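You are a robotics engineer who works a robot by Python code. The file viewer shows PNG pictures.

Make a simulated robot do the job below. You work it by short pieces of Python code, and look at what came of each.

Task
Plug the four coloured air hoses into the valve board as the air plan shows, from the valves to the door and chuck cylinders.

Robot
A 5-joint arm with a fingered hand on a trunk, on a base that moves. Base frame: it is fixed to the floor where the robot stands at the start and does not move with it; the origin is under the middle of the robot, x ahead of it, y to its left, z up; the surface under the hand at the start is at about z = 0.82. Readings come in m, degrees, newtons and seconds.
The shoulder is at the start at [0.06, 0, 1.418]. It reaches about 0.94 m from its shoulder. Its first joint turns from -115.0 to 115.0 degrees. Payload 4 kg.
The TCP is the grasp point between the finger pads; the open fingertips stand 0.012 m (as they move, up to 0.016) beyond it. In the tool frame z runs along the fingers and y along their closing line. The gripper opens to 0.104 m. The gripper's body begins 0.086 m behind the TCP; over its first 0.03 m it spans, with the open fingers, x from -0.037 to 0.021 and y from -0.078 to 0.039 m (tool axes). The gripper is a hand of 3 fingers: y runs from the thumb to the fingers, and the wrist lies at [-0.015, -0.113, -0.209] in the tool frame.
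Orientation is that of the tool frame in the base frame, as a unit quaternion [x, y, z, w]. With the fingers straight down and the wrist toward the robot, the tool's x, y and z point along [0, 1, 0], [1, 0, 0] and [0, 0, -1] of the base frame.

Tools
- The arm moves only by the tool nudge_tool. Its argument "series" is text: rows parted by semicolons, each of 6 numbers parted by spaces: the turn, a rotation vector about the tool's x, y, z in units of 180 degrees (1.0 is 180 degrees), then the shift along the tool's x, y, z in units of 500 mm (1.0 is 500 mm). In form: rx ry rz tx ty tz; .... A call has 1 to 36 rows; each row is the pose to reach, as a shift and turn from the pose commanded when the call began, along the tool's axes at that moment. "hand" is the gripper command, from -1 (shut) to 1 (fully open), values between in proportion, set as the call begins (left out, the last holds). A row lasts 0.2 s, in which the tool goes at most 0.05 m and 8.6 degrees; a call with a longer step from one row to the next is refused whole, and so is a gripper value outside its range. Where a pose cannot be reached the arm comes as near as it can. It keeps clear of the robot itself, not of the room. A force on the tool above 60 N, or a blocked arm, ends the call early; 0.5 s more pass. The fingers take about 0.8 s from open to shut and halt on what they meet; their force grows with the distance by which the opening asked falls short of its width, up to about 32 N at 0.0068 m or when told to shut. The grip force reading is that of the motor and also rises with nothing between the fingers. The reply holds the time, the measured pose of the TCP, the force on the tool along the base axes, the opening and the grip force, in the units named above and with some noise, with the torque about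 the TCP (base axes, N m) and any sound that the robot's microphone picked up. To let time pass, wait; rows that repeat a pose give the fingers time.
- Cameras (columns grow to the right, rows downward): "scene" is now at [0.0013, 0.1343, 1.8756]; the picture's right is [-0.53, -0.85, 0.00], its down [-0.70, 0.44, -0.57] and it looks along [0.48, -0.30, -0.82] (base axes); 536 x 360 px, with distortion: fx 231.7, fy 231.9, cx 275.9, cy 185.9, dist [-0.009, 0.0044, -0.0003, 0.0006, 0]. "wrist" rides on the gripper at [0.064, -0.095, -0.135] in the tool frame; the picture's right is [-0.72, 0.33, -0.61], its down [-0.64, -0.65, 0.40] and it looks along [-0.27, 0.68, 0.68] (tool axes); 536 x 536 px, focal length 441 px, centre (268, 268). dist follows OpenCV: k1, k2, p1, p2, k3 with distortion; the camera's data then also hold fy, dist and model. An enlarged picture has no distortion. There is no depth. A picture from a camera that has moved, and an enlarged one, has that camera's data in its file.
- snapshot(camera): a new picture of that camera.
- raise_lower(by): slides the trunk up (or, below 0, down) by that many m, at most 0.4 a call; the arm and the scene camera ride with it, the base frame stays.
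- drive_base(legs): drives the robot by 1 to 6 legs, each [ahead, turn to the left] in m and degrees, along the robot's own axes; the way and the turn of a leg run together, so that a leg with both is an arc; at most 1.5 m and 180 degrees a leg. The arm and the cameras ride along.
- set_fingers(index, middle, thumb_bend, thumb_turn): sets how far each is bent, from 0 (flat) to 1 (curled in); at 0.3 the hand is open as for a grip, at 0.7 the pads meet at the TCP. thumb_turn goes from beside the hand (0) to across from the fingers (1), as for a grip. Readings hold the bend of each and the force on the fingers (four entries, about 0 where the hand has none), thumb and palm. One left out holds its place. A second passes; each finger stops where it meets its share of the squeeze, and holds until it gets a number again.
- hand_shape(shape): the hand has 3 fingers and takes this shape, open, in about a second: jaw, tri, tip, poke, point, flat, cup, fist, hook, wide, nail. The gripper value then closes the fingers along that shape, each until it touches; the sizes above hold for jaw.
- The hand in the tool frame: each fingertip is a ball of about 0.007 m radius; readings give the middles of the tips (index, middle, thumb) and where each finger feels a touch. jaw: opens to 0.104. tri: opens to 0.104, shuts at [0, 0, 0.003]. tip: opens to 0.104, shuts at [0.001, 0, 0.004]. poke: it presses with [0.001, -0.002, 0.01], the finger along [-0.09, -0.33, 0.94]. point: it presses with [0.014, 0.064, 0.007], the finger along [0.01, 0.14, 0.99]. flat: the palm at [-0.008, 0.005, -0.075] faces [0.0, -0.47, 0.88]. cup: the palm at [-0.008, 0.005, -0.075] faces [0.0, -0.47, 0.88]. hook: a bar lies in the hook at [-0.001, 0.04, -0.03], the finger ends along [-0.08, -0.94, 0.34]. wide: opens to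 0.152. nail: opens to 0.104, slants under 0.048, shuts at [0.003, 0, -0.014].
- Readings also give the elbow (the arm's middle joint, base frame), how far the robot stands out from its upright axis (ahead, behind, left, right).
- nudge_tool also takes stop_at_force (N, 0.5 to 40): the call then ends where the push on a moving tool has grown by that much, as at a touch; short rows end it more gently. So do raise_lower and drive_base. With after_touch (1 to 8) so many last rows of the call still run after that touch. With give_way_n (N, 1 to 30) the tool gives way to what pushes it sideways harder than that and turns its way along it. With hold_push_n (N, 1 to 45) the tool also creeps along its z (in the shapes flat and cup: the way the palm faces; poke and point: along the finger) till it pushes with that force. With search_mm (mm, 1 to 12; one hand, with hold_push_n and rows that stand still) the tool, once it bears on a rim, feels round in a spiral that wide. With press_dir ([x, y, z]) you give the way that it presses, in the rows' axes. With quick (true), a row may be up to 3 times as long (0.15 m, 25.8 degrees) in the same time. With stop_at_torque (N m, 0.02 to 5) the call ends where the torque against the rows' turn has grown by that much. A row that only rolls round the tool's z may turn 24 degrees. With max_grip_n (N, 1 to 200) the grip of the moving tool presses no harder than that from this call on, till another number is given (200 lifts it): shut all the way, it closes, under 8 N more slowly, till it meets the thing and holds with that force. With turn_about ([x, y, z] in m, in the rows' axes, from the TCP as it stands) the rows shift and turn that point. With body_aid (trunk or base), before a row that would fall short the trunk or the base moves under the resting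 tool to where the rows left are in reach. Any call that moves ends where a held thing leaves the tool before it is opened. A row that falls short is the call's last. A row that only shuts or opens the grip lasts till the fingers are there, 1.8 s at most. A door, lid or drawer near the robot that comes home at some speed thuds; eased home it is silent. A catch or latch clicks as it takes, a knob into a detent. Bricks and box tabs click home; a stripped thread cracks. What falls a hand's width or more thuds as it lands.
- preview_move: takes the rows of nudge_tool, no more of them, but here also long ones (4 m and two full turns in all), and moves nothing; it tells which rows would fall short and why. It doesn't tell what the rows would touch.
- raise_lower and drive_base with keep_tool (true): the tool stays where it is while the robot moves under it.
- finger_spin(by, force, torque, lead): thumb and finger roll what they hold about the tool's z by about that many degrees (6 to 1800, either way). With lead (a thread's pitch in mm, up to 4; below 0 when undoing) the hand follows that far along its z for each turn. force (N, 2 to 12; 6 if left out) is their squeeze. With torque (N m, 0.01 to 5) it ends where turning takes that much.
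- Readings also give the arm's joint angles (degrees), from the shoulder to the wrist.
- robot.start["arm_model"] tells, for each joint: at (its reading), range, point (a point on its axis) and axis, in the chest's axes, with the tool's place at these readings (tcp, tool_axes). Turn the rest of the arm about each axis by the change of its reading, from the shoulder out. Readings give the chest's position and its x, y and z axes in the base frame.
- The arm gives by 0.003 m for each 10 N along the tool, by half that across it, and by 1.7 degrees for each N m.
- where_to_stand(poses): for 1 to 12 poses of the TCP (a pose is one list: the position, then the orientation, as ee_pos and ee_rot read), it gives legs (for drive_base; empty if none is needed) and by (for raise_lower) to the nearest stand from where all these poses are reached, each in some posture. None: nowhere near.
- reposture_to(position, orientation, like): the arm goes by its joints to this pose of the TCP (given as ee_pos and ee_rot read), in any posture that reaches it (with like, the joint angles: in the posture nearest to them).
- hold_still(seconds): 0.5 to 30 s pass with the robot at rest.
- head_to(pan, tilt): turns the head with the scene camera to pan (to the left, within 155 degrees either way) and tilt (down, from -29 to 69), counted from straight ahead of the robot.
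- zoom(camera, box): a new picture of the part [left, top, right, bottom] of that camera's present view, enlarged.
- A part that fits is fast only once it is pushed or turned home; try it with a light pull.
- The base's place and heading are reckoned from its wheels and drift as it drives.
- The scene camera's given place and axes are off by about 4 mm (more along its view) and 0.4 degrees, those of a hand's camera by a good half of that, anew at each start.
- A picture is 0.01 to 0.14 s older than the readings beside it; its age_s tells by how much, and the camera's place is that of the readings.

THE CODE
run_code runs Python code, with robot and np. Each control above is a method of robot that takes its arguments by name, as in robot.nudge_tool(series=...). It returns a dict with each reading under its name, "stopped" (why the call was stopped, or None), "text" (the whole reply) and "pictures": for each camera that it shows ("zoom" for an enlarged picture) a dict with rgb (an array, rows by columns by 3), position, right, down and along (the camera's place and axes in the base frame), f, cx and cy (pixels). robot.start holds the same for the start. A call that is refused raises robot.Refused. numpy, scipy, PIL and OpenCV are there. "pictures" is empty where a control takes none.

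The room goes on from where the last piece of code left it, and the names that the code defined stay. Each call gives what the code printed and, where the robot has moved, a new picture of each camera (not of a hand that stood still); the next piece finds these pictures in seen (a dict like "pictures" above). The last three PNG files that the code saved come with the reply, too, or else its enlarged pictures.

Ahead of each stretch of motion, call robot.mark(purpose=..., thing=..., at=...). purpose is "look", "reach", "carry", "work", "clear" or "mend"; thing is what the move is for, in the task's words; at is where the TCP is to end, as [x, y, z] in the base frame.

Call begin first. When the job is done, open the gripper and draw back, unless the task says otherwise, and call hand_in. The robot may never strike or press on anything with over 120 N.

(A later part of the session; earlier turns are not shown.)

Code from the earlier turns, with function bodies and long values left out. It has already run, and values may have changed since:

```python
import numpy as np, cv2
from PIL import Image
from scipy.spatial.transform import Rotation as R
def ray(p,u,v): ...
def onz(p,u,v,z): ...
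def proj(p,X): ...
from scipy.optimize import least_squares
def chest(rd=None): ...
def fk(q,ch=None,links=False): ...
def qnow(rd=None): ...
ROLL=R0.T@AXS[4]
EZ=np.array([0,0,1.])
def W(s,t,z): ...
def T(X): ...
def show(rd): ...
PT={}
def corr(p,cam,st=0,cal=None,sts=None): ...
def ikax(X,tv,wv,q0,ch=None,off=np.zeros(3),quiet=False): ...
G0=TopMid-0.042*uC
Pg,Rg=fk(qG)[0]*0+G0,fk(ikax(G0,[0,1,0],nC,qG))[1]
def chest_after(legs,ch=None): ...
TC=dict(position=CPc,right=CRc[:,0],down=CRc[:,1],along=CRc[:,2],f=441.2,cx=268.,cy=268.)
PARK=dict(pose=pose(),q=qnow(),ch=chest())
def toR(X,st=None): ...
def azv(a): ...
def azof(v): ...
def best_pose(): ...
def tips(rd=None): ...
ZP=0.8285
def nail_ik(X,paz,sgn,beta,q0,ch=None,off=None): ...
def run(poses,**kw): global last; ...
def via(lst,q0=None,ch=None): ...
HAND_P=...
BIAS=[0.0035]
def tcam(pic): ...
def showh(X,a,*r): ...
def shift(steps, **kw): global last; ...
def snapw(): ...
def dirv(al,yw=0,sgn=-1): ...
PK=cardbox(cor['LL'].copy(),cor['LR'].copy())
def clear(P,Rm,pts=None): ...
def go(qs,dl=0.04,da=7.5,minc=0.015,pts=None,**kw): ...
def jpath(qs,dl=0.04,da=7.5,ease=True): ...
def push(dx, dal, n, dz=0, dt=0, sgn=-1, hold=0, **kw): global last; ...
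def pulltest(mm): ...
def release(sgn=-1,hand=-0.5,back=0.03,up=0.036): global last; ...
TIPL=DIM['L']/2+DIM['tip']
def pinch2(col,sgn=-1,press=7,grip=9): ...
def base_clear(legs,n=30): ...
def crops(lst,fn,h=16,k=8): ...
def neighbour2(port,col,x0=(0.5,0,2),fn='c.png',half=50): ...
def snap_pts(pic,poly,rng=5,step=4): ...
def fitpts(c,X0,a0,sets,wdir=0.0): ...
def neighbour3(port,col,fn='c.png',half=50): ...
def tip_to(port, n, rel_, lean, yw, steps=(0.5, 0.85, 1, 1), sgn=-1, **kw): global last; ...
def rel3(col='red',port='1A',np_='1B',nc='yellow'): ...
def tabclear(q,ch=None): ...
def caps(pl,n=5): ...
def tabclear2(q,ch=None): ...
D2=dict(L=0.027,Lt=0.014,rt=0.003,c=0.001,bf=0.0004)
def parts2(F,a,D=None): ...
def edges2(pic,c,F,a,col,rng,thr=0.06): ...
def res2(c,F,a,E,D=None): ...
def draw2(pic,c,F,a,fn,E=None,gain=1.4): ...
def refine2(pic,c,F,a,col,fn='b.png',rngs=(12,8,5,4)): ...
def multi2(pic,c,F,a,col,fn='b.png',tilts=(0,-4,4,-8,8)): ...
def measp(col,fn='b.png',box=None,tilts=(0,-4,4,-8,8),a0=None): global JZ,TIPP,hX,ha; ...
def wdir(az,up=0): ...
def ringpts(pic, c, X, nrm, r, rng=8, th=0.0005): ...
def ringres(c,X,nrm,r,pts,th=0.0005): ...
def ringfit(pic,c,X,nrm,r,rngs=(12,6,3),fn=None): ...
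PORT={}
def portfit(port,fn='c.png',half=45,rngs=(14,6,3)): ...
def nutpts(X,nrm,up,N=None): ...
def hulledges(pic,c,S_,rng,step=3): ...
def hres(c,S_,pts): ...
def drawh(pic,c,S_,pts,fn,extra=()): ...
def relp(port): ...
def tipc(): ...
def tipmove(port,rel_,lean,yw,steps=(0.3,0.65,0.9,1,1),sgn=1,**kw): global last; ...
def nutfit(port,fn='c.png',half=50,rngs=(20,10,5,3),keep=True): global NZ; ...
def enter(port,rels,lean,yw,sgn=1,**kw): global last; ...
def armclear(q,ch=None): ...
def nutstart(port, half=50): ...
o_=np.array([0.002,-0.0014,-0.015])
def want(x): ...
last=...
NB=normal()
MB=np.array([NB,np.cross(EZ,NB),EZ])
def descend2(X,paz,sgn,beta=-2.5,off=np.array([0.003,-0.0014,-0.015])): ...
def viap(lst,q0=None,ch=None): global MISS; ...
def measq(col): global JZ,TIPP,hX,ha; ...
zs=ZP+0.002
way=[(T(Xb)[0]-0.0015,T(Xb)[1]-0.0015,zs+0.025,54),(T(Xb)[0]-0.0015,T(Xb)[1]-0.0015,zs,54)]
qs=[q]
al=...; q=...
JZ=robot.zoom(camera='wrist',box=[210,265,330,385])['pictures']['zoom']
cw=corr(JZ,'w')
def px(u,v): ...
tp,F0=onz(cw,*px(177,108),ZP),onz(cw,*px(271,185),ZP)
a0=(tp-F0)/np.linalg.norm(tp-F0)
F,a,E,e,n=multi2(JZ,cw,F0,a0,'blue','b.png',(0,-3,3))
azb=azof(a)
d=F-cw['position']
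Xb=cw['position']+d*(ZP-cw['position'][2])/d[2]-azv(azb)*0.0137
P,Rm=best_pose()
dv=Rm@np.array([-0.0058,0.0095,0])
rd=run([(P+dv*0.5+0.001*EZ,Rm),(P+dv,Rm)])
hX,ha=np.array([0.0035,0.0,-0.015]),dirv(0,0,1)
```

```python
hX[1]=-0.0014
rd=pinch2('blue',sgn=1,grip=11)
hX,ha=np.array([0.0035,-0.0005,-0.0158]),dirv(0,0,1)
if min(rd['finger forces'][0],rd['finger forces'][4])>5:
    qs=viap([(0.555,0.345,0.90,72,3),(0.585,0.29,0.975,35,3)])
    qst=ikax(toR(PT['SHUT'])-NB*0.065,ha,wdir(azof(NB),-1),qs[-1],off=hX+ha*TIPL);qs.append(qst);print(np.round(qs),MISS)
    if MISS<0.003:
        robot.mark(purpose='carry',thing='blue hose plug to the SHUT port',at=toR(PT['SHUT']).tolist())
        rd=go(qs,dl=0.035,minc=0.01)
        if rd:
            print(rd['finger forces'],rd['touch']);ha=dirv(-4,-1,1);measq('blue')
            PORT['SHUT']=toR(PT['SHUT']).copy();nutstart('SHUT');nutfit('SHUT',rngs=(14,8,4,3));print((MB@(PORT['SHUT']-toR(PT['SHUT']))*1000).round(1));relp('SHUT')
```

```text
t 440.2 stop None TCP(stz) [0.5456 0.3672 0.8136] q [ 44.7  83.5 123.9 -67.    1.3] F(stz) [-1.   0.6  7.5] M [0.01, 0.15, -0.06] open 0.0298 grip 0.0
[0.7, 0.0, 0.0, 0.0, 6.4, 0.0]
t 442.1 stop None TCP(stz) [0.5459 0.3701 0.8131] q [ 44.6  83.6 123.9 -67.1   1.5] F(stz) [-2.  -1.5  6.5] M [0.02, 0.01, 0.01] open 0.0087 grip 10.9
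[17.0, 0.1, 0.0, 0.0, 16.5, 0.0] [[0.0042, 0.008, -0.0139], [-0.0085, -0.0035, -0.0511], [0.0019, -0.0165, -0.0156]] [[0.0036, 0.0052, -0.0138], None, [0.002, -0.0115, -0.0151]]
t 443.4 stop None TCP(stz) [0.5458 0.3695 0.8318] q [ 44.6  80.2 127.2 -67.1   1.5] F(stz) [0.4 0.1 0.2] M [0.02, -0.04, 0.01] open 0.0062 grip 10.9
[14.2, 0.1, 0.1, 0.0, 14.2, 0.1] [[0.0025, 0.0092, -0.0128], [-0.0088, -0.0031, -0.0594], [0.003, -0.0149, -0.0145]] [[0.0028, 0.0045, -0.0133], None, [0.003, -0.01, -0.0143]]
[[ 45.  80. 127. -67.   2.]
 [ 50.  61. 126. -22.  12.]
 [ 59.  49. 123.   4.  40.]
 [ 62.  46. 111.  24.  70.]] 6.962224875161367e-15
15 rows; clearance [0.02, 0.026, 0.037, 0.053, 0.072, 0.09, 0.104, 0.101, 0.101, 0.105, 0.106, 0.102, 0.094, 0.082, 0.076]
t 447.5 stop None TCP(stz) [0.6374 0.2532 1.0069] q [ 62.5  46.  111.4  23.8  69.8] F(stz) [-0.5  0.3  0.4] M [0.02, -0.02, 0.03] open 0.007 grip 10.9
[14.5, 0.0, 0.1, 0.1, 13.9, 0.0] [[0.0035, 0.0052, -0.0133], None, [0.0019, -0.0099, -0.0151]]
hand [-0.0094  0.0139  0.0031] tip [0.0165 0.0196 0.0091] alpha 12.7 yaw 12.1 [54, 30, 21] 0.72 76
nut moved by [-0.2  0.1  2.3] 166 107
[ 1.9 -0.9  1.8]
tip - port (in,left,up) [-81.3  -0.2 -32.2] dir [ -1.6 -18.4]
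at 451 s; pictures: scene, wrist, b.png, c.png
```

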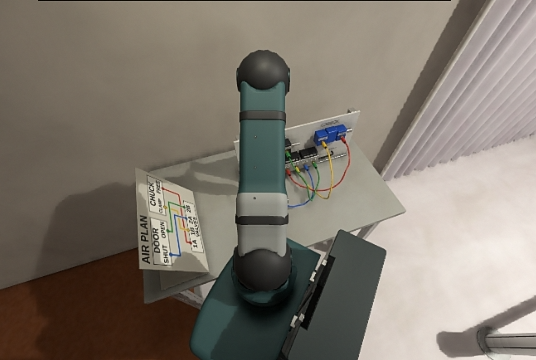

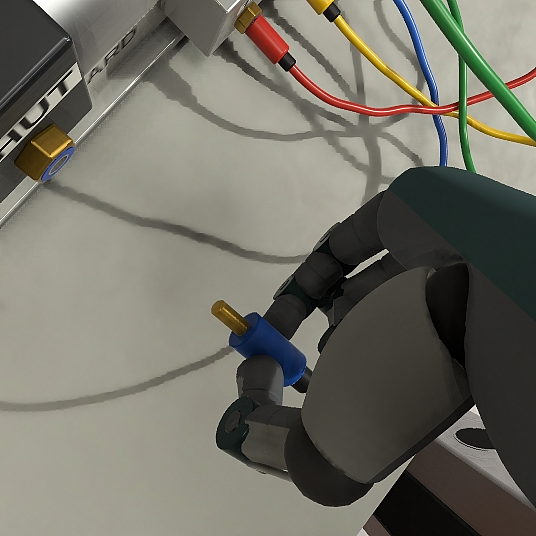

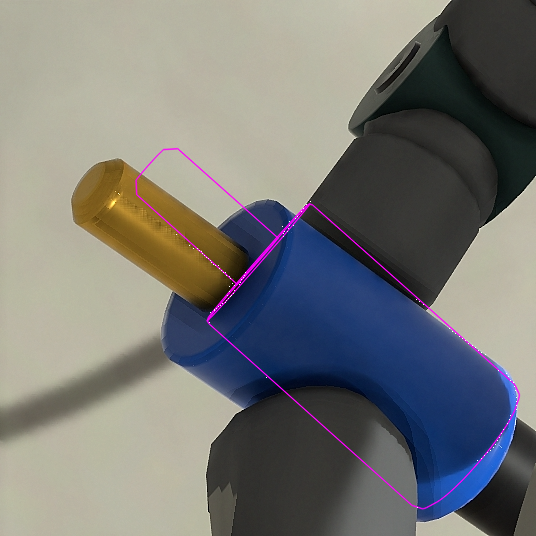

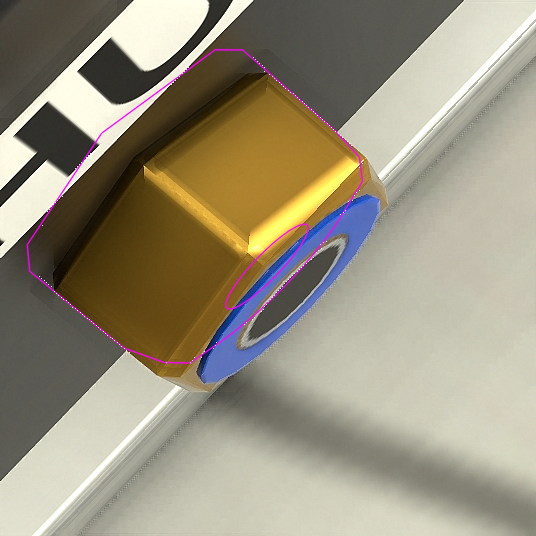

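```python
hX,ha=np.array([0.0045,-0.003,-0.016]),dirv(-3,-3,1);measq('blue')
P,Rm=best_pose();c=tcam(NZ);o,d=ray(c,293,293);d/=np.linalg.norm(d);PORT['SHUT']=P+Rm@(o+d*np.linalg.norm(Rm.T@(toR(PT['SHUT'])-P)-o))
nutfit('SHUT',rngs=(8,6,4,3));print((MB@(PORT['SHUT']-toR(PT['SHUT']))*1000).round(1));relp('SHUT')
```

```text
hand [ 0.0022 -0.0023 -0.0143] tip [ 0.029  -0.0058 -0.0176] alpha -6.9 yaw -7.4 [175, 165, 66] 0.49 376
nut moved by [-0.2 -0.2  1.4] 292 255
[ 0.2 -0.8  1.5]
tip - port (in,left,up) [-66.4   3.7   4.2] dir [1.9 8.9]
at 457 s; pictures: b.png, c.png
```

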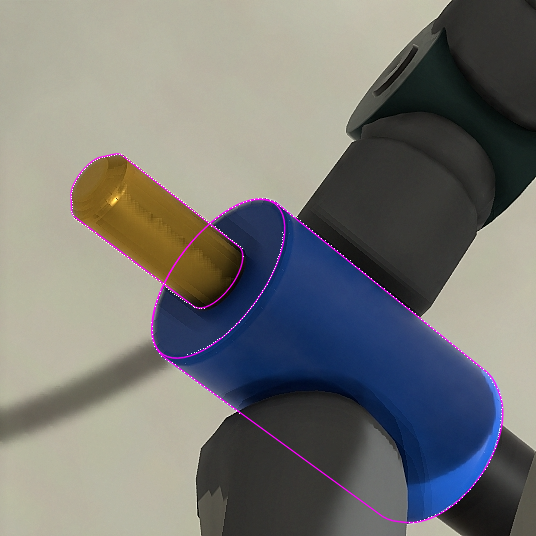

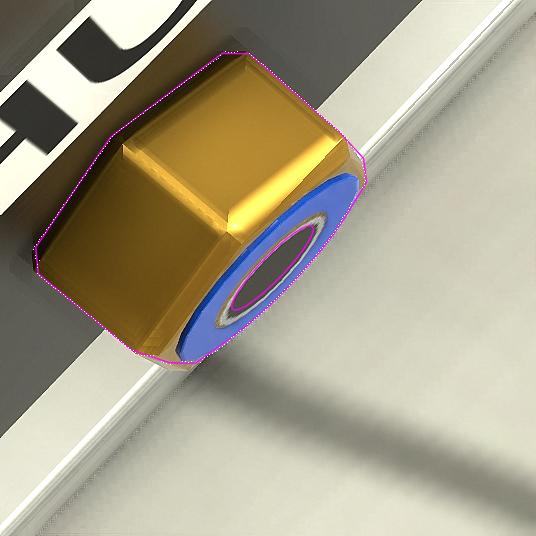

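```python
robot.mark(purpose='work',thing='blue hose plug into the SHUT port',at=toR(PT['SHUT']).tolist())
rd=tipmove('SHUT',(-10,0.5,1.0),-1,-6)
nutfit('SHUT',rngs=(14,8,4,3))
JZ=robot.zoom(camera='wrist',box=[195,280,315,400])['pictures']['zoom'];c=tcam(JZ)
X=hX+(hX-TC['position'])/np.linalg.norm(hX-TC['position'])*BIAS[0]
F,a,E,e,n=multi2(JZ,c,X+ha*0.0137,ha,'blue','b.png',(0,3));print(n,e)
if n>300:
    TIPP=F+a*D2['Lt'];X=F-a*0.0137;d=X-TC['position'];hX,ha=X-d/np.linalg.norm(d)*BIAS[0],a;showh(hX,ha,n,e);e_=relp('SHUT')
    if abs(e_[1:]).max()<5:
        rd=enter('SHUT',[(-6,0,0),(-3,0,0),(-0.5,0,0),(2,0,0),(4,0,0),(5.5,0,0)],max(-4,np.degrees(np.arcsin(ha[2]))+3),np.degrees(np.arcsin(ha[1])),stop_at_force=2.5)
        measp('blue',tilts=(0,-3,3),box=[195,280,315,400]);relp('SHUT')
```

```text
[60. 52. 97. 36. 76.] {'board': 0.032, 'cyl': 0.03, 'valve': 0.106, 'table': 0.178, 'card': 0.365}
t 458.4 stop None TCP(stz) [0.6964 0.2529 1.0056] q [60.2 52.1 96.7 35.6 76.5] F(stz) [-0.3  0.1 -0.6] M [0.03, -0.03, 0.01] open 0.0068 grip 10.8
[12.9, 0.1, 0.0, 0.1, 12.9, 0.1] [[0.0036, 0.0038, -0.0133], None, [0.0021, -0.0112, -0.014]]
nut moved by [-1.5  0.2 -7.2] 81 70
359 0.30366779525007814
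hand [ 0.0031 -0.0031 -0.0151] tip [ 0.0296 -0.0068 -0.0198] alpha -9.9 yaw -7.9 359 0.30366779525007814
tip - port (in,left,up) [-6.3 -0.3  9.9] dir [-3.9  8.4]
at 461 s; pictures: scene, wrist, c.png, b.png
```

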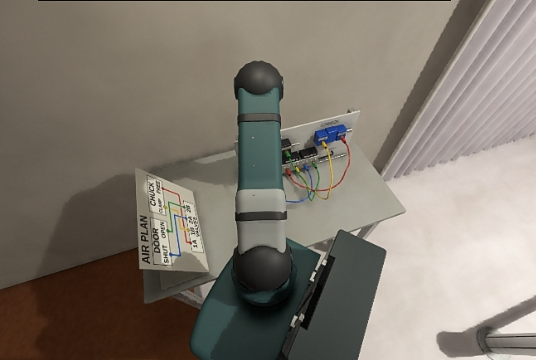

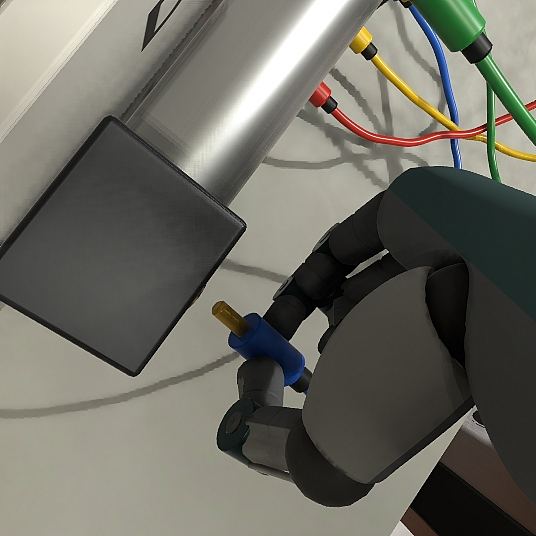

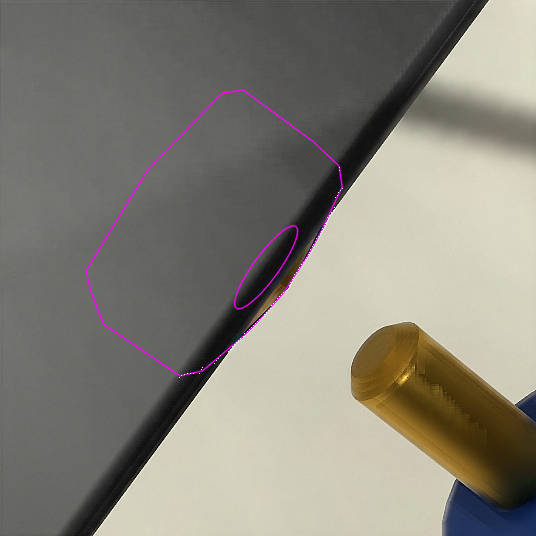

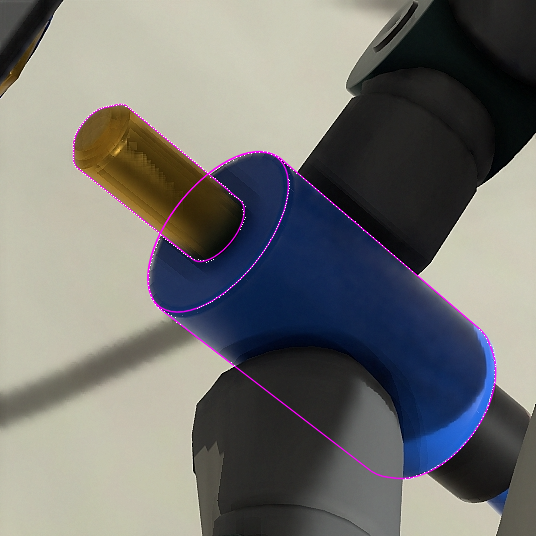

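```python
PORT['SHUT']=PORT['SHUT']+MB.T@np.array([1.5,-0.1,7.2])/1000;relp('SHUT')
rd=enter('SHUT',[(-5,0,-0.2),(-2.5,0,-0.2),(-0.3,0,-0.2),(2,0,-0.2),(4,0,-0.2),(5.5,0,-0.2)],-4.5,-7,stop_at_force=2.5)
measp('blue',tilts=(0,-3,3),box=[195,280,315,400]);relp('SHUT')
```

```text
tip - port (in,left,up) [-7.8 -0.2  2.7] dir [-3.9  8.4]
{'board': 0.024, 'cyl': 0.012, 'valve': 0.098, 'table': 0.175, 'card': 0.365}
t 465.3 stop None TCP(stz) [0.7063 0.254  1.0054] q [59.8 55.3 90.1 42.8 75.6] F(stz) [-2.2 -0.7  0. ] M [0.0, -0.02, -0.03] open 0.0067 grip 10.7
[14.4, 0.0, 0.1, 0.1, 13.7, 0.0] [[0.0034, 0.0045, -0.0133], None, [0.0015, -0.0102, -0.0137]]
hand [ 0.0025 -0.0025 -0.0148] tip [ 0.0289 -0.006  -0.0203] alpha -11.7 yaw -7.4 [109, 0, 70] 0.37 168
tip - port (in,left,up) [ 2.9 -0.4 -0.3] dir [-4.3  5.9]
at 465 s; pictures: scene, wrist, b.png
```

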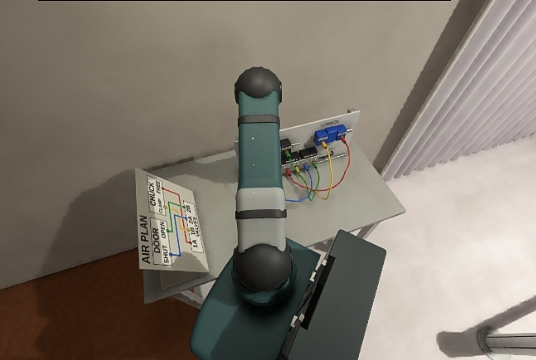

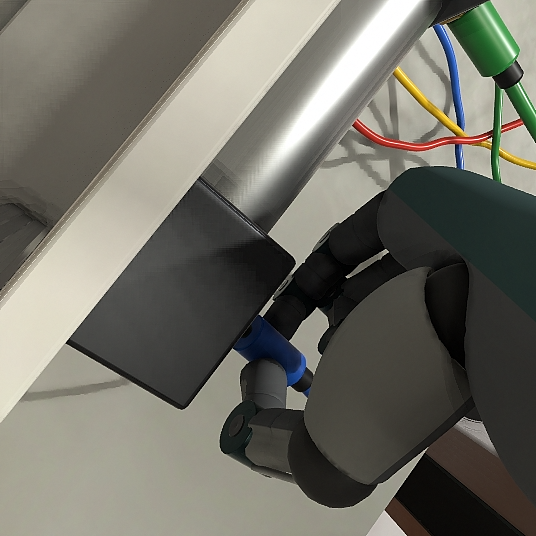

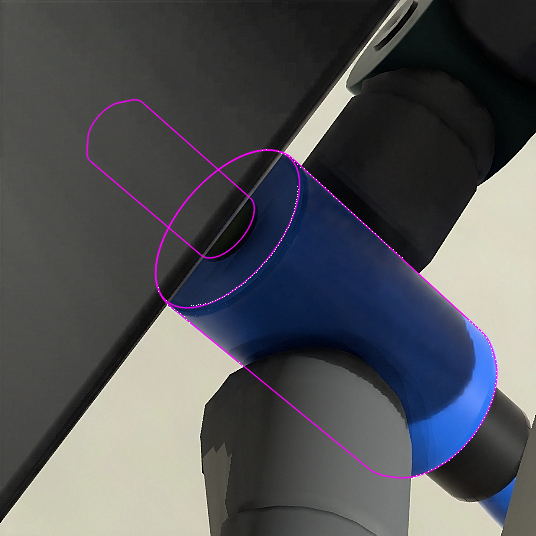

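```python
rd=push(3.0,8,6,dz=2.0,dt=-1.8,sgn=1,stop_at_force=9)
ha=dirv(1,-7,1);measq('blue');relp('SHUT')
```

```text
hand lean -4.5 -7.1
t 466.8 stop None TCP(stz) [0.7096 0.2515 1.0075] q [59.8 52.3 96.4 33.  80.1] F(stz) [-3.8  0.7 -2. ] M [0.06, -0.03, 0.04] open 0.0062 grip 11.0
[13.8, 0.0, 0.0, 0.1, 12.7, 0.1] [[0.0035, 0.0034, -0.0127], None, [0.0024, -0.0097, -0.0138]] []
hand [ 0.0019 -0.0023 -0.0145] tip [ 0.0288 -0.0064 -0.0142] alpha 0.6 yaw -8.6 [133, 63, 70] 0.51 227
tip - port (in,left,up) [ 4.9 -0.9 -1.6] dir [-0.1  3.1]
at 467 s; pictures: scene, wrist, b.png
```

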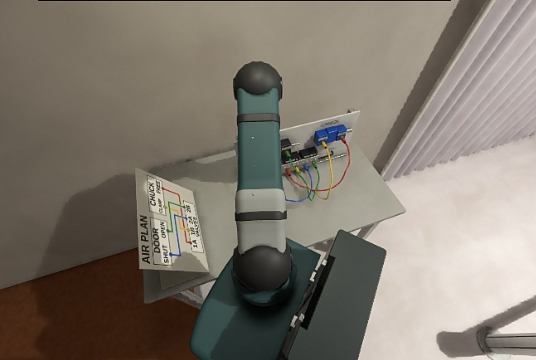

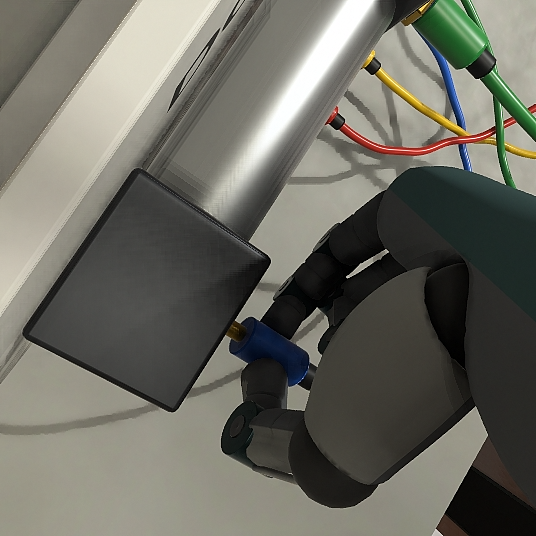

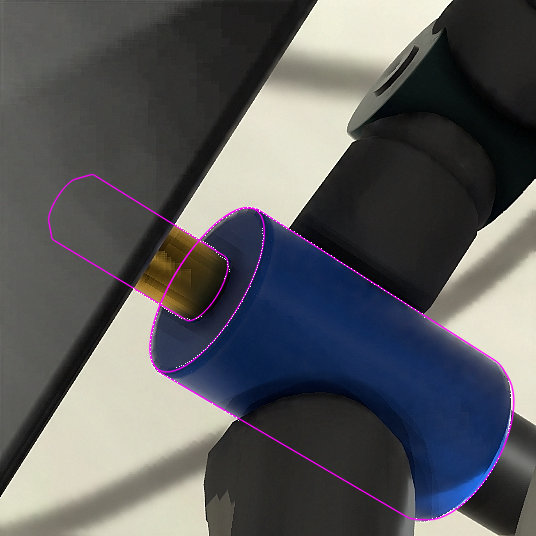

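```python
rd=push(17,6,10,dz=-0.5,dt=0,sgn=1,hand=-1,max_grip_n=25,stop_at_force=20)
z_=robot.zoom(camera='wrist',box=[195,275,315,395])['pictures']['zoom']
```

```text
hand lean 3.2 -6.8
t 469.6 stop stopped in row 10: the force on the tool changed by as much as was asked; the commanded pose now lies on the row's line, as far along as the tool got TCP(stz) [0.7184 0.2529 1.0069] q [59.3 51.3 99.3 26.6 84.1] F(stz) [-9.5 -1.3  3.7] M [-0.05, -0.14, -0.06] open 0.0048 grip 25.2
[28.3, 0.0, 0.1, 0.0, 30.9, 0.0] [[0.0031, 0.0051, -0.0131], None, [-0.0001, -0.0091, -0.015]] []
at 470 s; pictures: scene, wrist, 1168_zoom.png
```

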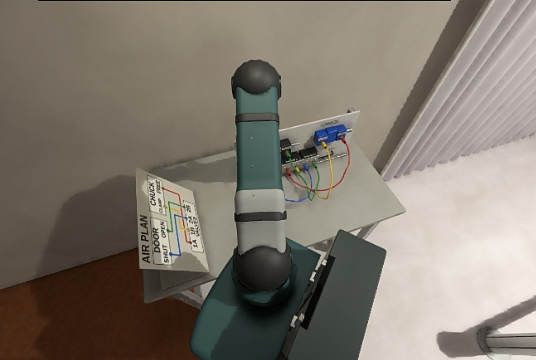

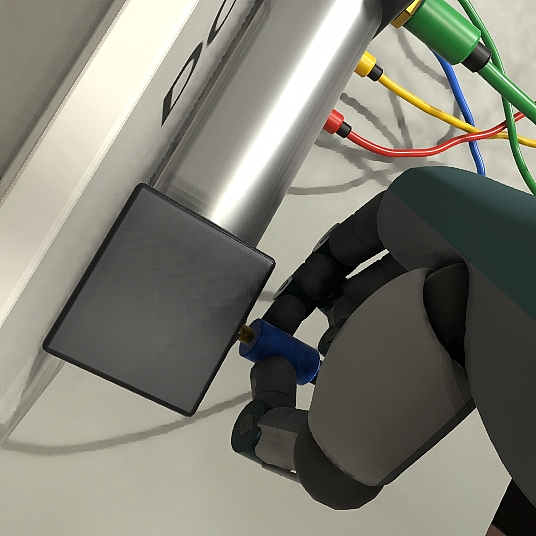

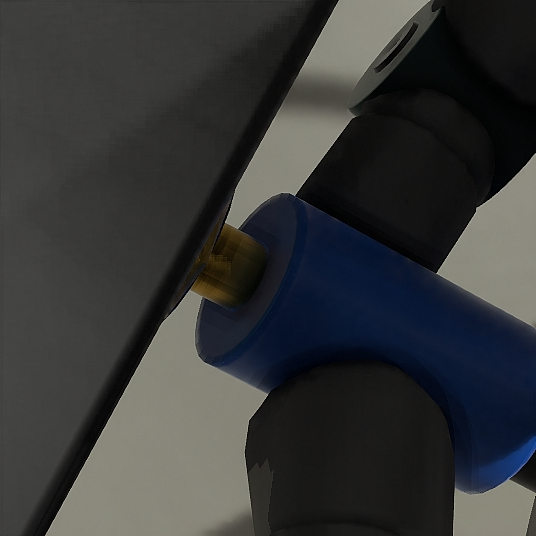

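```python
hX,ha=np.array([-0.001,-0.001,-0.0155]),dirv(5,-10,1);measp('blue',tilts=(0,-3,3,-6,6),box=[205,275,325,395]);relp('SHUT');print(last['fingertips'])
```

```text
hand [-0.0012 -0.0006 -0.0159] tip [ 0.0255 -0.0055 -0.0137] alpha 4.7 yaw -10.3 [125, 51, 69] 0.49 216
tip - port (in,left,up) [ 8.  -0.8  0.1] dir [0.3 5.2]
[[0.0029, 0.0085, -0.0122], [-0.0086, -0.0023, -0.0585], [-0.0014, -0.0136, -0.0154]]
at 470 s; pictures: b.png
```

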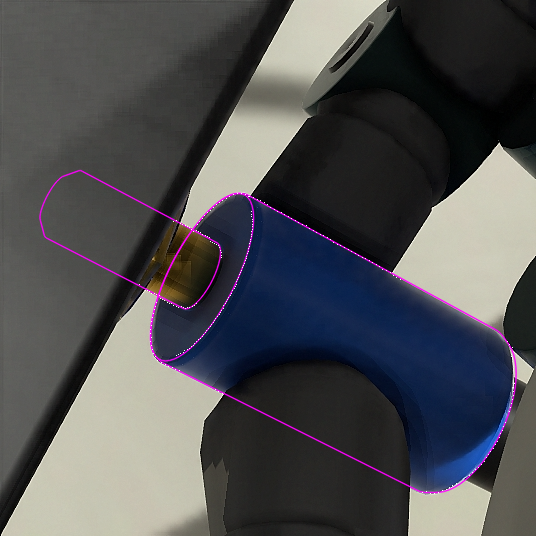

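```python
rd=push(12,1,8,dz=1.8,dt=0,sgn=1,hand=-1,max_grip_n=32,stop_at_force=22)
z_=robot.zoom(camera='wrist',box=[195,275,315,395])['pictures']['zoom']
```

```text
hand lean 8.8 -6.9
t 471.5 stop None TCP(stz) [0.7259 0.2539 1.0072] q [59.  51.7 98.3 26.7 85.3] F(stz) [-19.   -2.4  -1.8] M [0.05, -0.07, -0.2] open 0.0045 grip 32.0
[33.8, 0.0, 0.0, 0.0, 32.1, 0.0] [[0.0034, 0.0062, -0.0132], None, [-0.0009, -0.0075, -0.0157]] ['heard: snap']
at 472 s; pictures: scene, wrist, 1174_zoom.png
```

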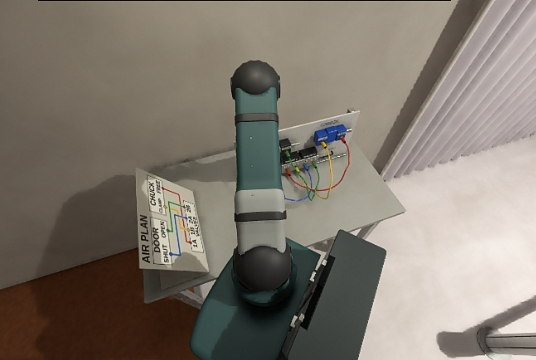

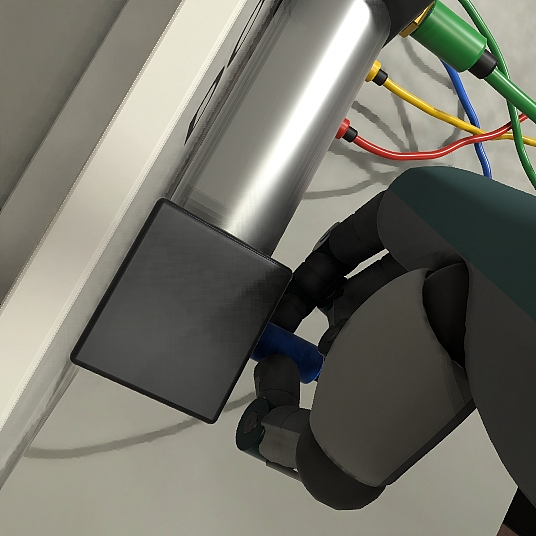

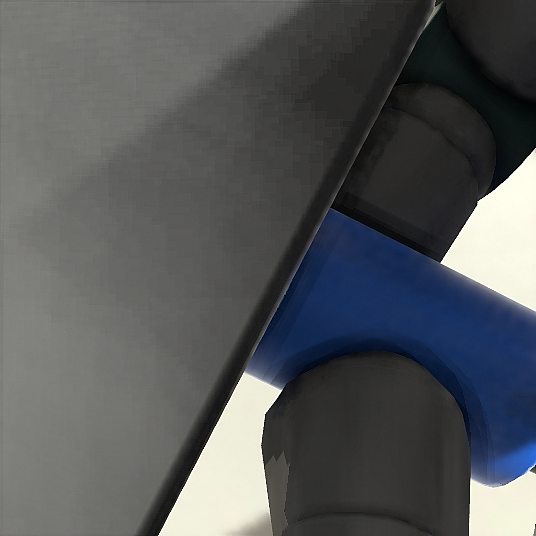

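```python
hX,ha=np.array([-0.002,-0.001,-0.016]),dirv(7,-9,1)
rd=pulltest(11.5)
z_=robot.zoom(camera='wrist',box=[195,275,315,395])['pictures']['zoom']
```

```text
t 472.8 stop None TCP(stz) [0.7234 0.2528 1.0075] q [59.2 50.9 99.6 25.7 84.8] F(stz) [ 1.4  0.7 -2.8] M [-0.01, 0.03, 0.04] open 0.0041 grip 32.2
[34.6, 0.0, 0.0, 0.0, 35.0, 0.0] ['mean force: [0.65, 0.6, -2.8]']
at 473 s; pictures: scene, wrist, 1178_zoom.png
```

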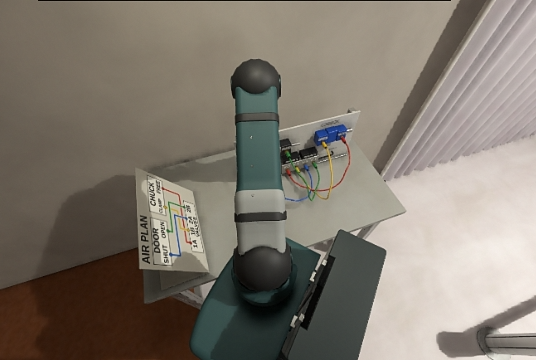

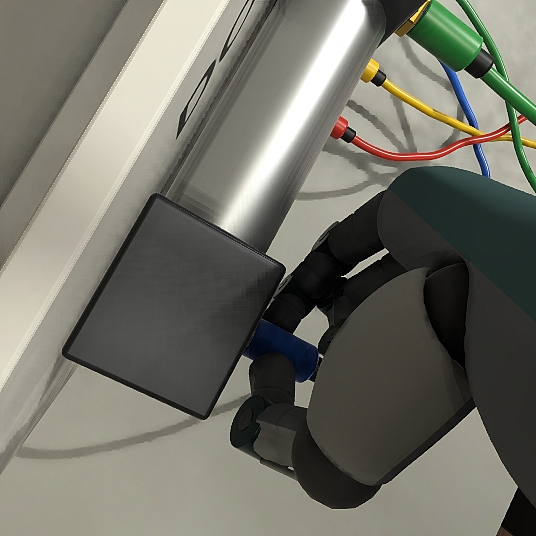

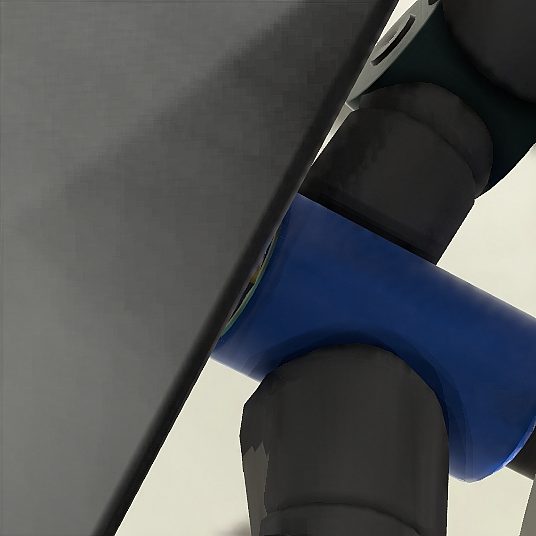

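```python
rd=shift([(-1.3,0,-0.3),(-2.5,0,-0.6),(-2.5,0,-0.6),(-2.5,0,-0.6)])
z_=robot.zoom(camera='wrist',box=[195,275,315,395])['pictures']['zoom']
```

```text
t 473.7 stop None TCP(stz) [0.7225 0.2528 1.0074] q [59.3 50.8 99.9 25.4 84.5] F(stz) [7.8 4.1 0.6] M [-0.05, 0.06, 0.1] open 0.004 grip 31.8
[34.1, 0.1, 0.0, 0.1, 36.7, 0.0] ['mean force: [7.33, 2.14, 0.08]']
at 474 s; pictures: scene, wrist, 1182_zoom.png
```

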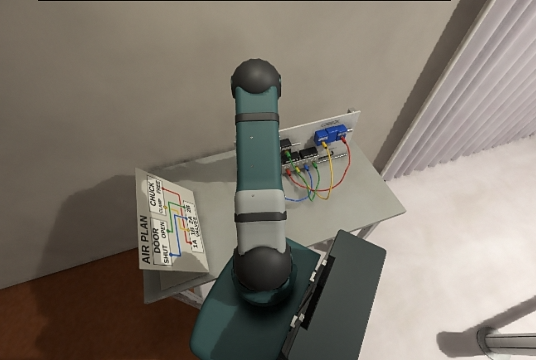

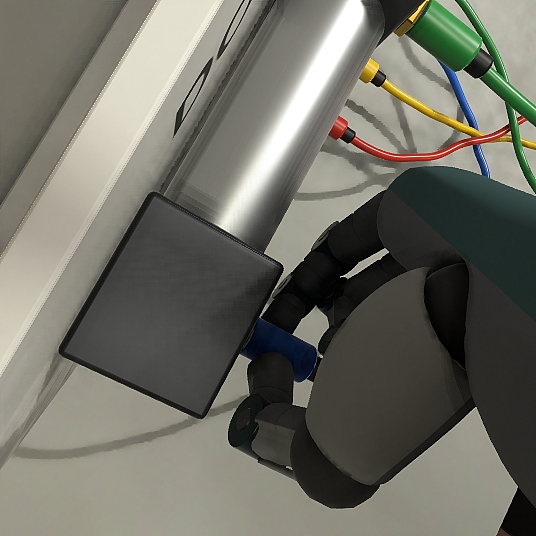

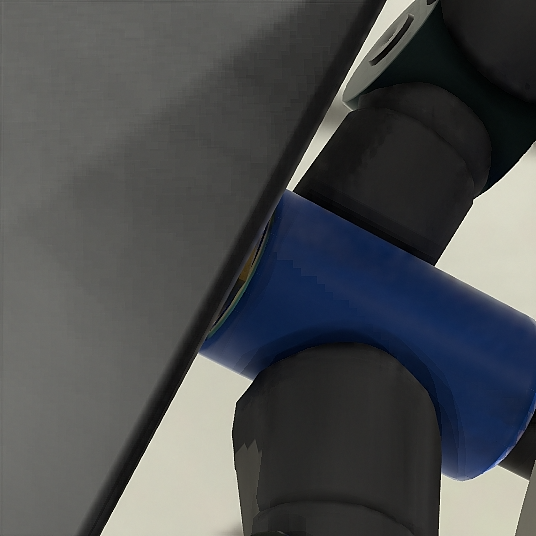

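```python
robot.mark(purpose='clear',thing='blue hose plug in SHUT',at=W(0.68,0.24,1.05).tolist())
rd=release(sgn=1)
WA=snapw();z_=robot.zoom(camera='wrist',box=[60,240,200,380])['pictures']['zoom']
print(ROLL,PARK,PK,Rg,G0)
```

```text
t 476.9 stop None TCP(stz) [0.6834 0.2317 1.0447] q [ 63.   42.8 108.   25.5  81.2] F(stz) [0.5 0.4 0.4] M [-0.02, 0.0, -0.03] open 0.0264 grip 0.0
[-0.      0.6018  0.7987] {'pose': (array([0.7054, 0.5914, 1.0466]), array([[-0.9944,  0.0994, -0.0369],
       [ 0.103 ,  0.8214, -0.561 ],
       [-0.0255, -0.5616, -0.827 ]])), 'q': array([-46.3,  89.6,  12.4,  74.8, -27.8]), 'ch': (array([0.2744, 0.0254, 1.3545]), array([[ 0.9844, -0.1761,  0.0001],
       [ 0.1761,  0.9844,  0.0004],
       [-0.0002, -0.0004,  1.    ]]))} (array([0.828 , 0.5781, 0.826 ]), array([-0.9992, -0.0396,  0.    ]), array([-0.0396,  0.9992,  0.    ])) [[ 0.1646  0.8541 -0.4934]
 [ 0.9862 -0.1347  0.0959]
 [ 0.0154 -0.5024 -0.8645]] [ 0.6656 -0.0025  1.0487]
at 477 s; pictures: scene, wrist, 1186_zoom.png
```

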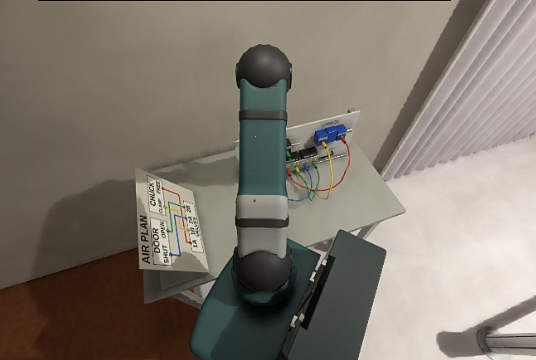

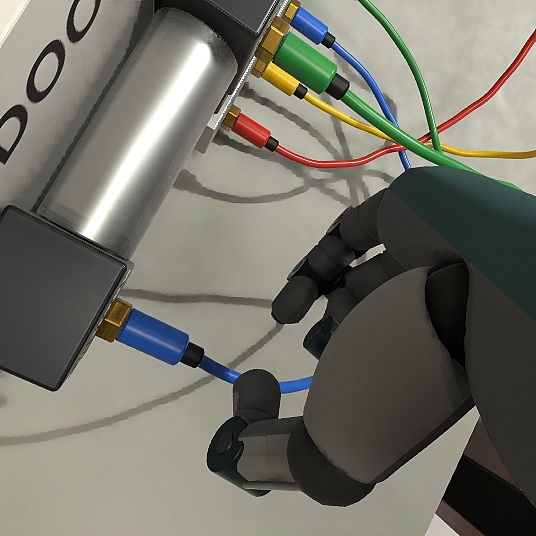

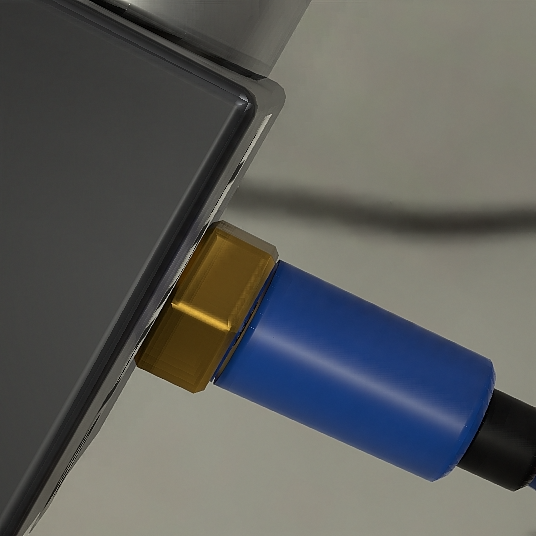

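```python
CZ=robot.zoom(camera='scene',box=[95,160,275,280])['pictures']['zoom']
CZ2=robot.zoom(camera='scene',box=[130,160,220,220])['pictures']['zoom'];CZ3=robot.zoom(camera='scene',box=[130,220,220,280])['pictures']['zoom']
Image.fromarray(np.vstack([CZ2['rgb'],CZ3['rgb']])).rotate(-90,expand=True).save('a.png');Image.fromarray(CZ['rgb']).resize((1072,714),Image.BICUBIC).save('b.png')
SB=robot.snapshot(camera='scene')['pictures']['scene'];cp,cR=chest();cs=corr(SB,'s')
for z in (1.3,1.4,1.5,1.6): print(z,[(cR.T@(onz(cs,u,v,z)-cp))[:2].round(2) for u,v in [(338,230),(387,250),(358,359),(290,345)]])
for z in (1.15,1.2,1.25): print('slab',z,[(cR.T@(onz(cs,u,v,z)-cp))[:2].round(2) for u,v in [(320,254),(286,238),(232,258),(191,335)]])
print([k for k in PT])
```

```text
1.3 [array([-0.05, -0.15]), array([-0.16, -0.16]), array([-0.16,  0.06]), array([-0.04,  0.1 ])]
1.4 [array([-0.04, -0.1 ]), array([-0.13, -0.1 ]), array([-0.13,  0.07]), array([-0.04,  0.1 ])]
1.5 [array([-0.04, -0.05]), array([-0.1 , -0.05]), array([-0.1 ,  0.08]), array([-0.04,  0.1 ])]
1.6 [array([-0.03,  0.  ]), array([-0.08,  0.  ]), array([-0.08,  0.09]), array([-0.03,  0.1 ])]
slab 1.15 [array([-0.03, -0.14]), array([ 0.07, -0.13]), array([ 0.18, -0.01]), array([0.16, 0.19])]
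slab 1.2 [array([-0.03, -0.12]), array([ 0.07, -0.12]), array([ 0.16, -0.  ]), array([0.15, 0.18])]
slab 1.25 [array([-0.03, -0.1 ]), array([ 0.06, -0.1 ]), array([0.15, 0.01]), array([0.13, 0.18])]
['CLAMP', 'FREE', 'FREEdot', 'LR', 'OPEN', 'SHUT', 'TR', 'bTR', 'bar', 'cb1', 'cb2', 'redc', 'vbox', '1A', '1B', '2A', 'd2B', 'dCLAMP', 'dOPEN', '2B', 'rRtip']
at 477 s; pictures: a.png, b.png
```

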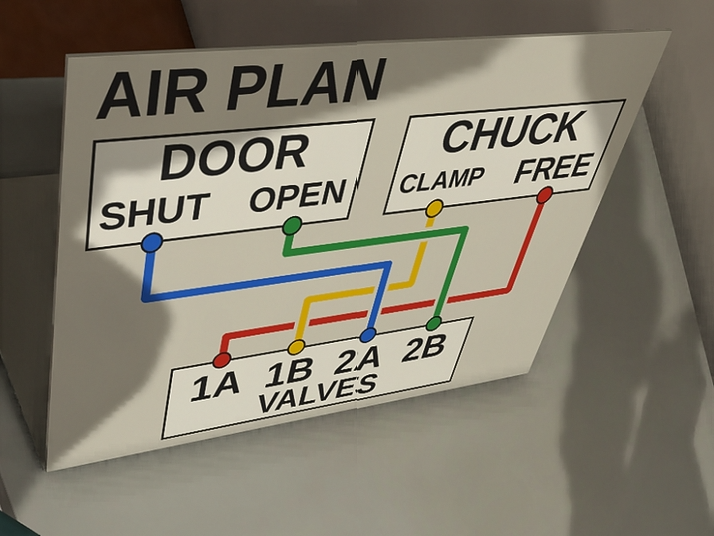

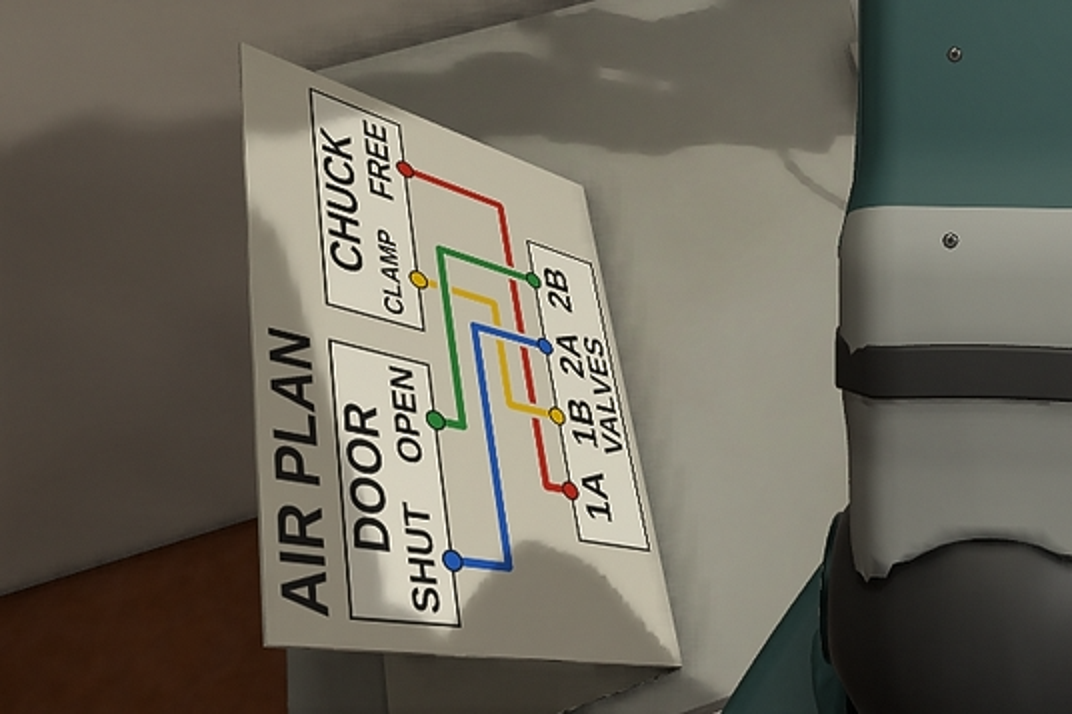

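```python
for k in ['TR','LR','FREEdot','dCLAMP','dOPEN','d2B']: print(k,T(PT[k]).round(4))
cc=corr(CZ,'s');obs={'FREEdot':(405,169),'dCLAMP':(418,279),'dOPEN':(436,421),'d2B':(533,281),'TR':(241,43),'LR':(583,185)}
Gc=T(G0);print(Gc)
def cardpt(p,x):  # p: table coords at the old place; x: pinch s,t and yaw
    return W(x[0],x[1],0)+R.from_rotvec([0,0,np.radians(x[2])]).apply(W(p[0]-Gc[0],p[1]-Gc[1],p[2]))
s=least_squares(lambda x:np.concatenate([proj(cc,cardpt(T(PT[k]),x))-np.array(uv)/2 for k,uv in obs.items()]),[0.6,0.7,92.],loss='soft_l1');CP0=s.x;print(CP0,s.fun.round(1))
print('TL',proj(cc,cardpt([0.677,0.317,1.086],CP0))*2,'LL',proj(cc,cardpt([0.528,0.317,0.823],CP0))*2)
def card_q(s_,t_,z,yaw,q0,ch=None,tilt=37):
    return ikax(W(s_,t_,z),[0,1,0],wdir(yaw,-tilt),q0,ch,quiet=True)
for back in (0,0.08,0.14):
    ch=chest_after([(-back,0)]);print('back',back,T(ch[0]+ch[1][:,0]*0.06).round(3))
    q=np.array([0,70,60,50,-50.])
    for s_,t_,z,yaw in [(CP0[0],CP0[1],1.046,CP0[2]),(CP0[0],CP0[1],1.08,CP0[2]),(0.50,0.55,1.08,55),(0.43,0.36,1.08,18),(0.41,0.2,1.07,3),(0.41,0.106,1.05,0),(0.63,0.106,1.046,0)]:
        q=card_q(s_,t_,z,yaw,q,ch);P,Rm=fk(q,ch);print('  ',(round(s_,2),round(t_,2),z),q.round(0),np.linalg.norm(P-W(s_,t_,z)).round(3),'x tilt',round(np.degrees(np.arcsin(Rm[2,0])),1))
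```

```text
TR [ 0.6796 -0.1033  1.0838]
LR [ 0.5289 -0.1058  0.8252]
FREEdot [ 0.6175 -0.0453  0.9809]
dCLAMP [0.617  0.0502 0.9805]
dOPEN [0.6163 0.1598 0.9816]
d2B [0.5649 0.0166 0.8914]
[0.6571 0.1059 1.0487]
[ 0.5942  0.6986 91.5066] [ 0.5  0.3  0.5  0.3 -0.5 -0.3  0.1 -0.6 -0.3 -0.1 -0.3  0.4]
TL [261.187  649.3298] LL [679.4719 674.3747]
back 0 [0.211 0.36  1.347]
   (np.float64(0.59), np.float64(0.7), 1.046) [  0.  52.  88.  40. -48.] 0.0 x tilt 0.0
   (np.float64(0.59), np.float64(0.7), 1.08) [  0.  48.  89.  43. -48.] 0.0 x tilt 0.0
   (0.5, 0.55, 1.08) [ 10.  30. 125.  25. -22.] 0.0 x tilt 0.0
   (0.43, 0.36, 1.08) [ 44.  21. 146.  15. -18.] 0.006 x tilt 0.7
   (0.41, 0.2, 1.07) [ 80.  24. 142.  14. -39.] 0.0 x tilt 0.0
   (0.41, 0.11, 1.05) [ 92.  33. 130.  17. -49.] 0.0 x tilt 0.0
   (0.63, 0.11, 1.046) [ 74.  49.  93.  38. -31.] 0.0 x tilt 0.0
back 0.08 [0.153 0.305 1.347]
   (np.float64(0.59), np.float64(0.7), 1.046) [  0.  64.  63.  53. -48.] 0.0 x tilt 0.0
   (np.float64(0.59), np.float64(0.7), 1.08) [  0.  60.  64.  56. -48.] 0.0 x tilt 0.0
   (0.5, 0.55, 1.08) [  8.  38. 109.  33. -20.] 0.0 x tilt 0.0
   (0.43, 0.36, 1.08) [ 34.  24. 138.  18.  -9.] 0.0 x tilt 0.0
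   (0.41, 0.2, 1.07) [ 65.  26. 138.  16. -25.] 0.0 x tilt 0.0
   (0.41, 0.11, 1.05) [ 79.  33. 129.  18. -36.] 0.0 x tilt 0.0
   (0.63, 0.11, 1.046) [ 66.  53.  86.  41. -23.] 0.0 x tilt 0.0
back 0.14 [0.109 0.263 1.347]
   (np.float64(0.59), np.float64(0.7), 1.046) [  0.  80.  30.  70. -48.] 0.0 x tilt 0.0
   (np.float64(0.59), np.float64(0.7), 1.08) [  0.  76.  33.  71. -48.] 0.0 x tilt 0.0
   (0.5, 0.55, 1.08) [  7.  45.  95.  40. -19.] 0.0 x tilt 0.0
   (0.43, 0.36, 1.08) [ 29.  29. 128.  23.  -3.] 0.0 x tilt 0.0
   (0.41, 0.2, 1.07) [ 56.  28. 133.  19. -16.] 0.0 x tilt 0.0
   (0.41, 0.11, 1.05) [ 71.  34. 126.  20. -27.] 0.0 x tilt 0.0
   (0.63, 0.11, 1.046) [ 61.  56.  78.  45. -17.] 0.0 x tilt 0.0
at 477 s; pictures: none, as the robot has not moved
```

```python
HZ1=robot.zoom(camera='scene',box=[270,140,375,210])['pictures']['zoom']
robot.mark(purpose='reach',thing='air plan stand',at=W(CP0[0],CP0[1],1.046).tolist())
rd=robot.drive_base(legs=[[-0.12,0]]);last=rd;show(rd);print(T(chest()[0]),rd['robot x, y, heading'])
qg=card_q(CP0[0],CP0[1],1.046,CP0[2],np.array([0,76,40,65,-48.]));Pg_,Rg_=fk(qg)
up_=wdir(CP0[2],60);Ph=Pg_+up_*0.05+EZ*0.035;qh=card_q(*T(Ph),CP0[2],qg);print(qg.round(0),qh.round(0),T(Ph))
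qs=via([(0.57,0.25,1.12,86,50),(0.57,0.52,1.16,89,-10)])+[qh];print(np.round(qs))
path=jpath(qs,0.045,8.2);print([min(clear(*fk(q),HAND_P).values()) for q in path])
```

```text
t 478.3 stop None TCP(stz) [0.5988 0.1497 1.0458] q [ 62.9  42.9 107.9  25.5  81.2] F(stz) [ 0.9  0.7 -0.4] M [-0.04, 0.05, -0.02] open 0.0264 grip 0.0
[0.0825 0.2377 1.3465] [0.1208, 0.2201, 33.9]
[ -0.  72.  47.  61. -48.] [ -2.  69.  38.  72. -47.] [0.5935 0.7236 1.1243]
[[ 63.  43. 108.  26.  81.]
 [ 51.  31. 116.  29.  50.]
 [ 16.  38.  93.  48. -10.]
 [ -2.  69.  38.  72. -47.]]
[0.143, 0.144, 0.147, 0.15, 0.153, 0.153, 0.152, 0.151, 0.152, 0.157, 0.159, 0.164, 0.164, 0.175, 0.194, 0.208, 0.185, 0.162, 0.138, 0.109, 0.08, 0.054, 0.041, 0.035, 0.037]
at 478 s; pictures: scene, wrist, 1192_zoom.png
```

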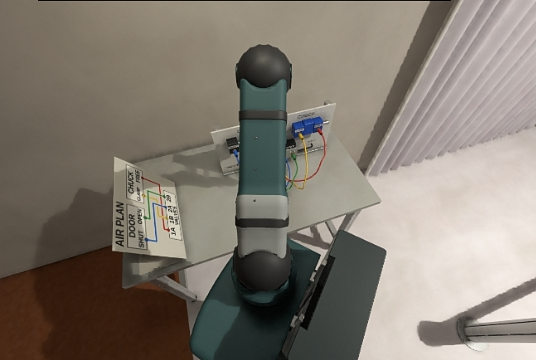

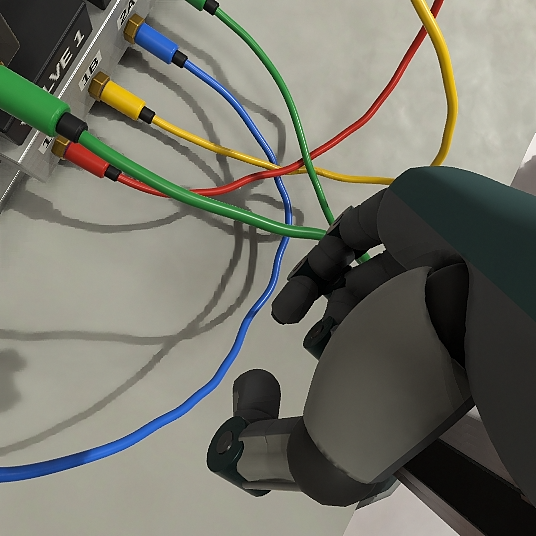

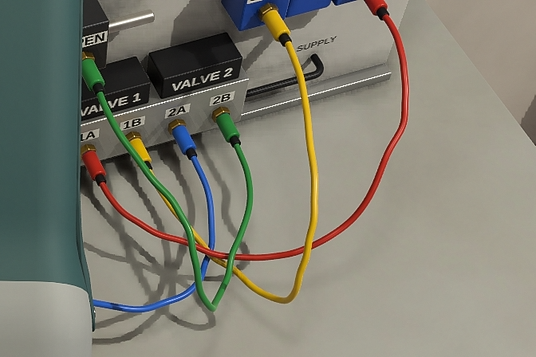

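```python
WB=snapw()
rd=go(qs,dl=0.045,da=8.2)
if rd and not rd['stopped']:
    rd=robot.hand_shape(shape='jaw');last=rd;show(rd)
HZ2=robot.zoom(camera='scene',box=[215,115,350,205])['pictures']['zoom'];Image.fromarray(HZ2['rgb']).resize((1072,714),Image.BICUBIC).save('a.png')
```

```text
25 rows; clearance [0.143, 0.144, 0.147, 0.15, 0.153, 0.153, 0.152, 0.151, 0.152, 0.157, 0.159, 0.164, 0.164, 0.175, 0.194, 0.208, 0.185, 0.162, 0.138, 0.109, 0.08, 0.054, 0.041, 0.035, 0.037]
t 484.2 stop None TCP(stz) [0.5898 0.7233 1.1223] q [ -1.7  69.2  38.8  72.  -46.2] F(stz) [-1.  -0.5  0.4] M [-0.01, -0.01, 0.01] open 0.0264 grip 0.2
t 485.1 stop None TCP(stz) [0.5898 0.7233 1.1224] q [ -1.7  69.2  38.8  72.  -46.2] F(stz) [ 0.2  0.2 -1.3] M [-0.02, 0.02, 0.03] open 0.0934 grip 0.0
at 485 s; pictures: scene, wrist, a.png
```

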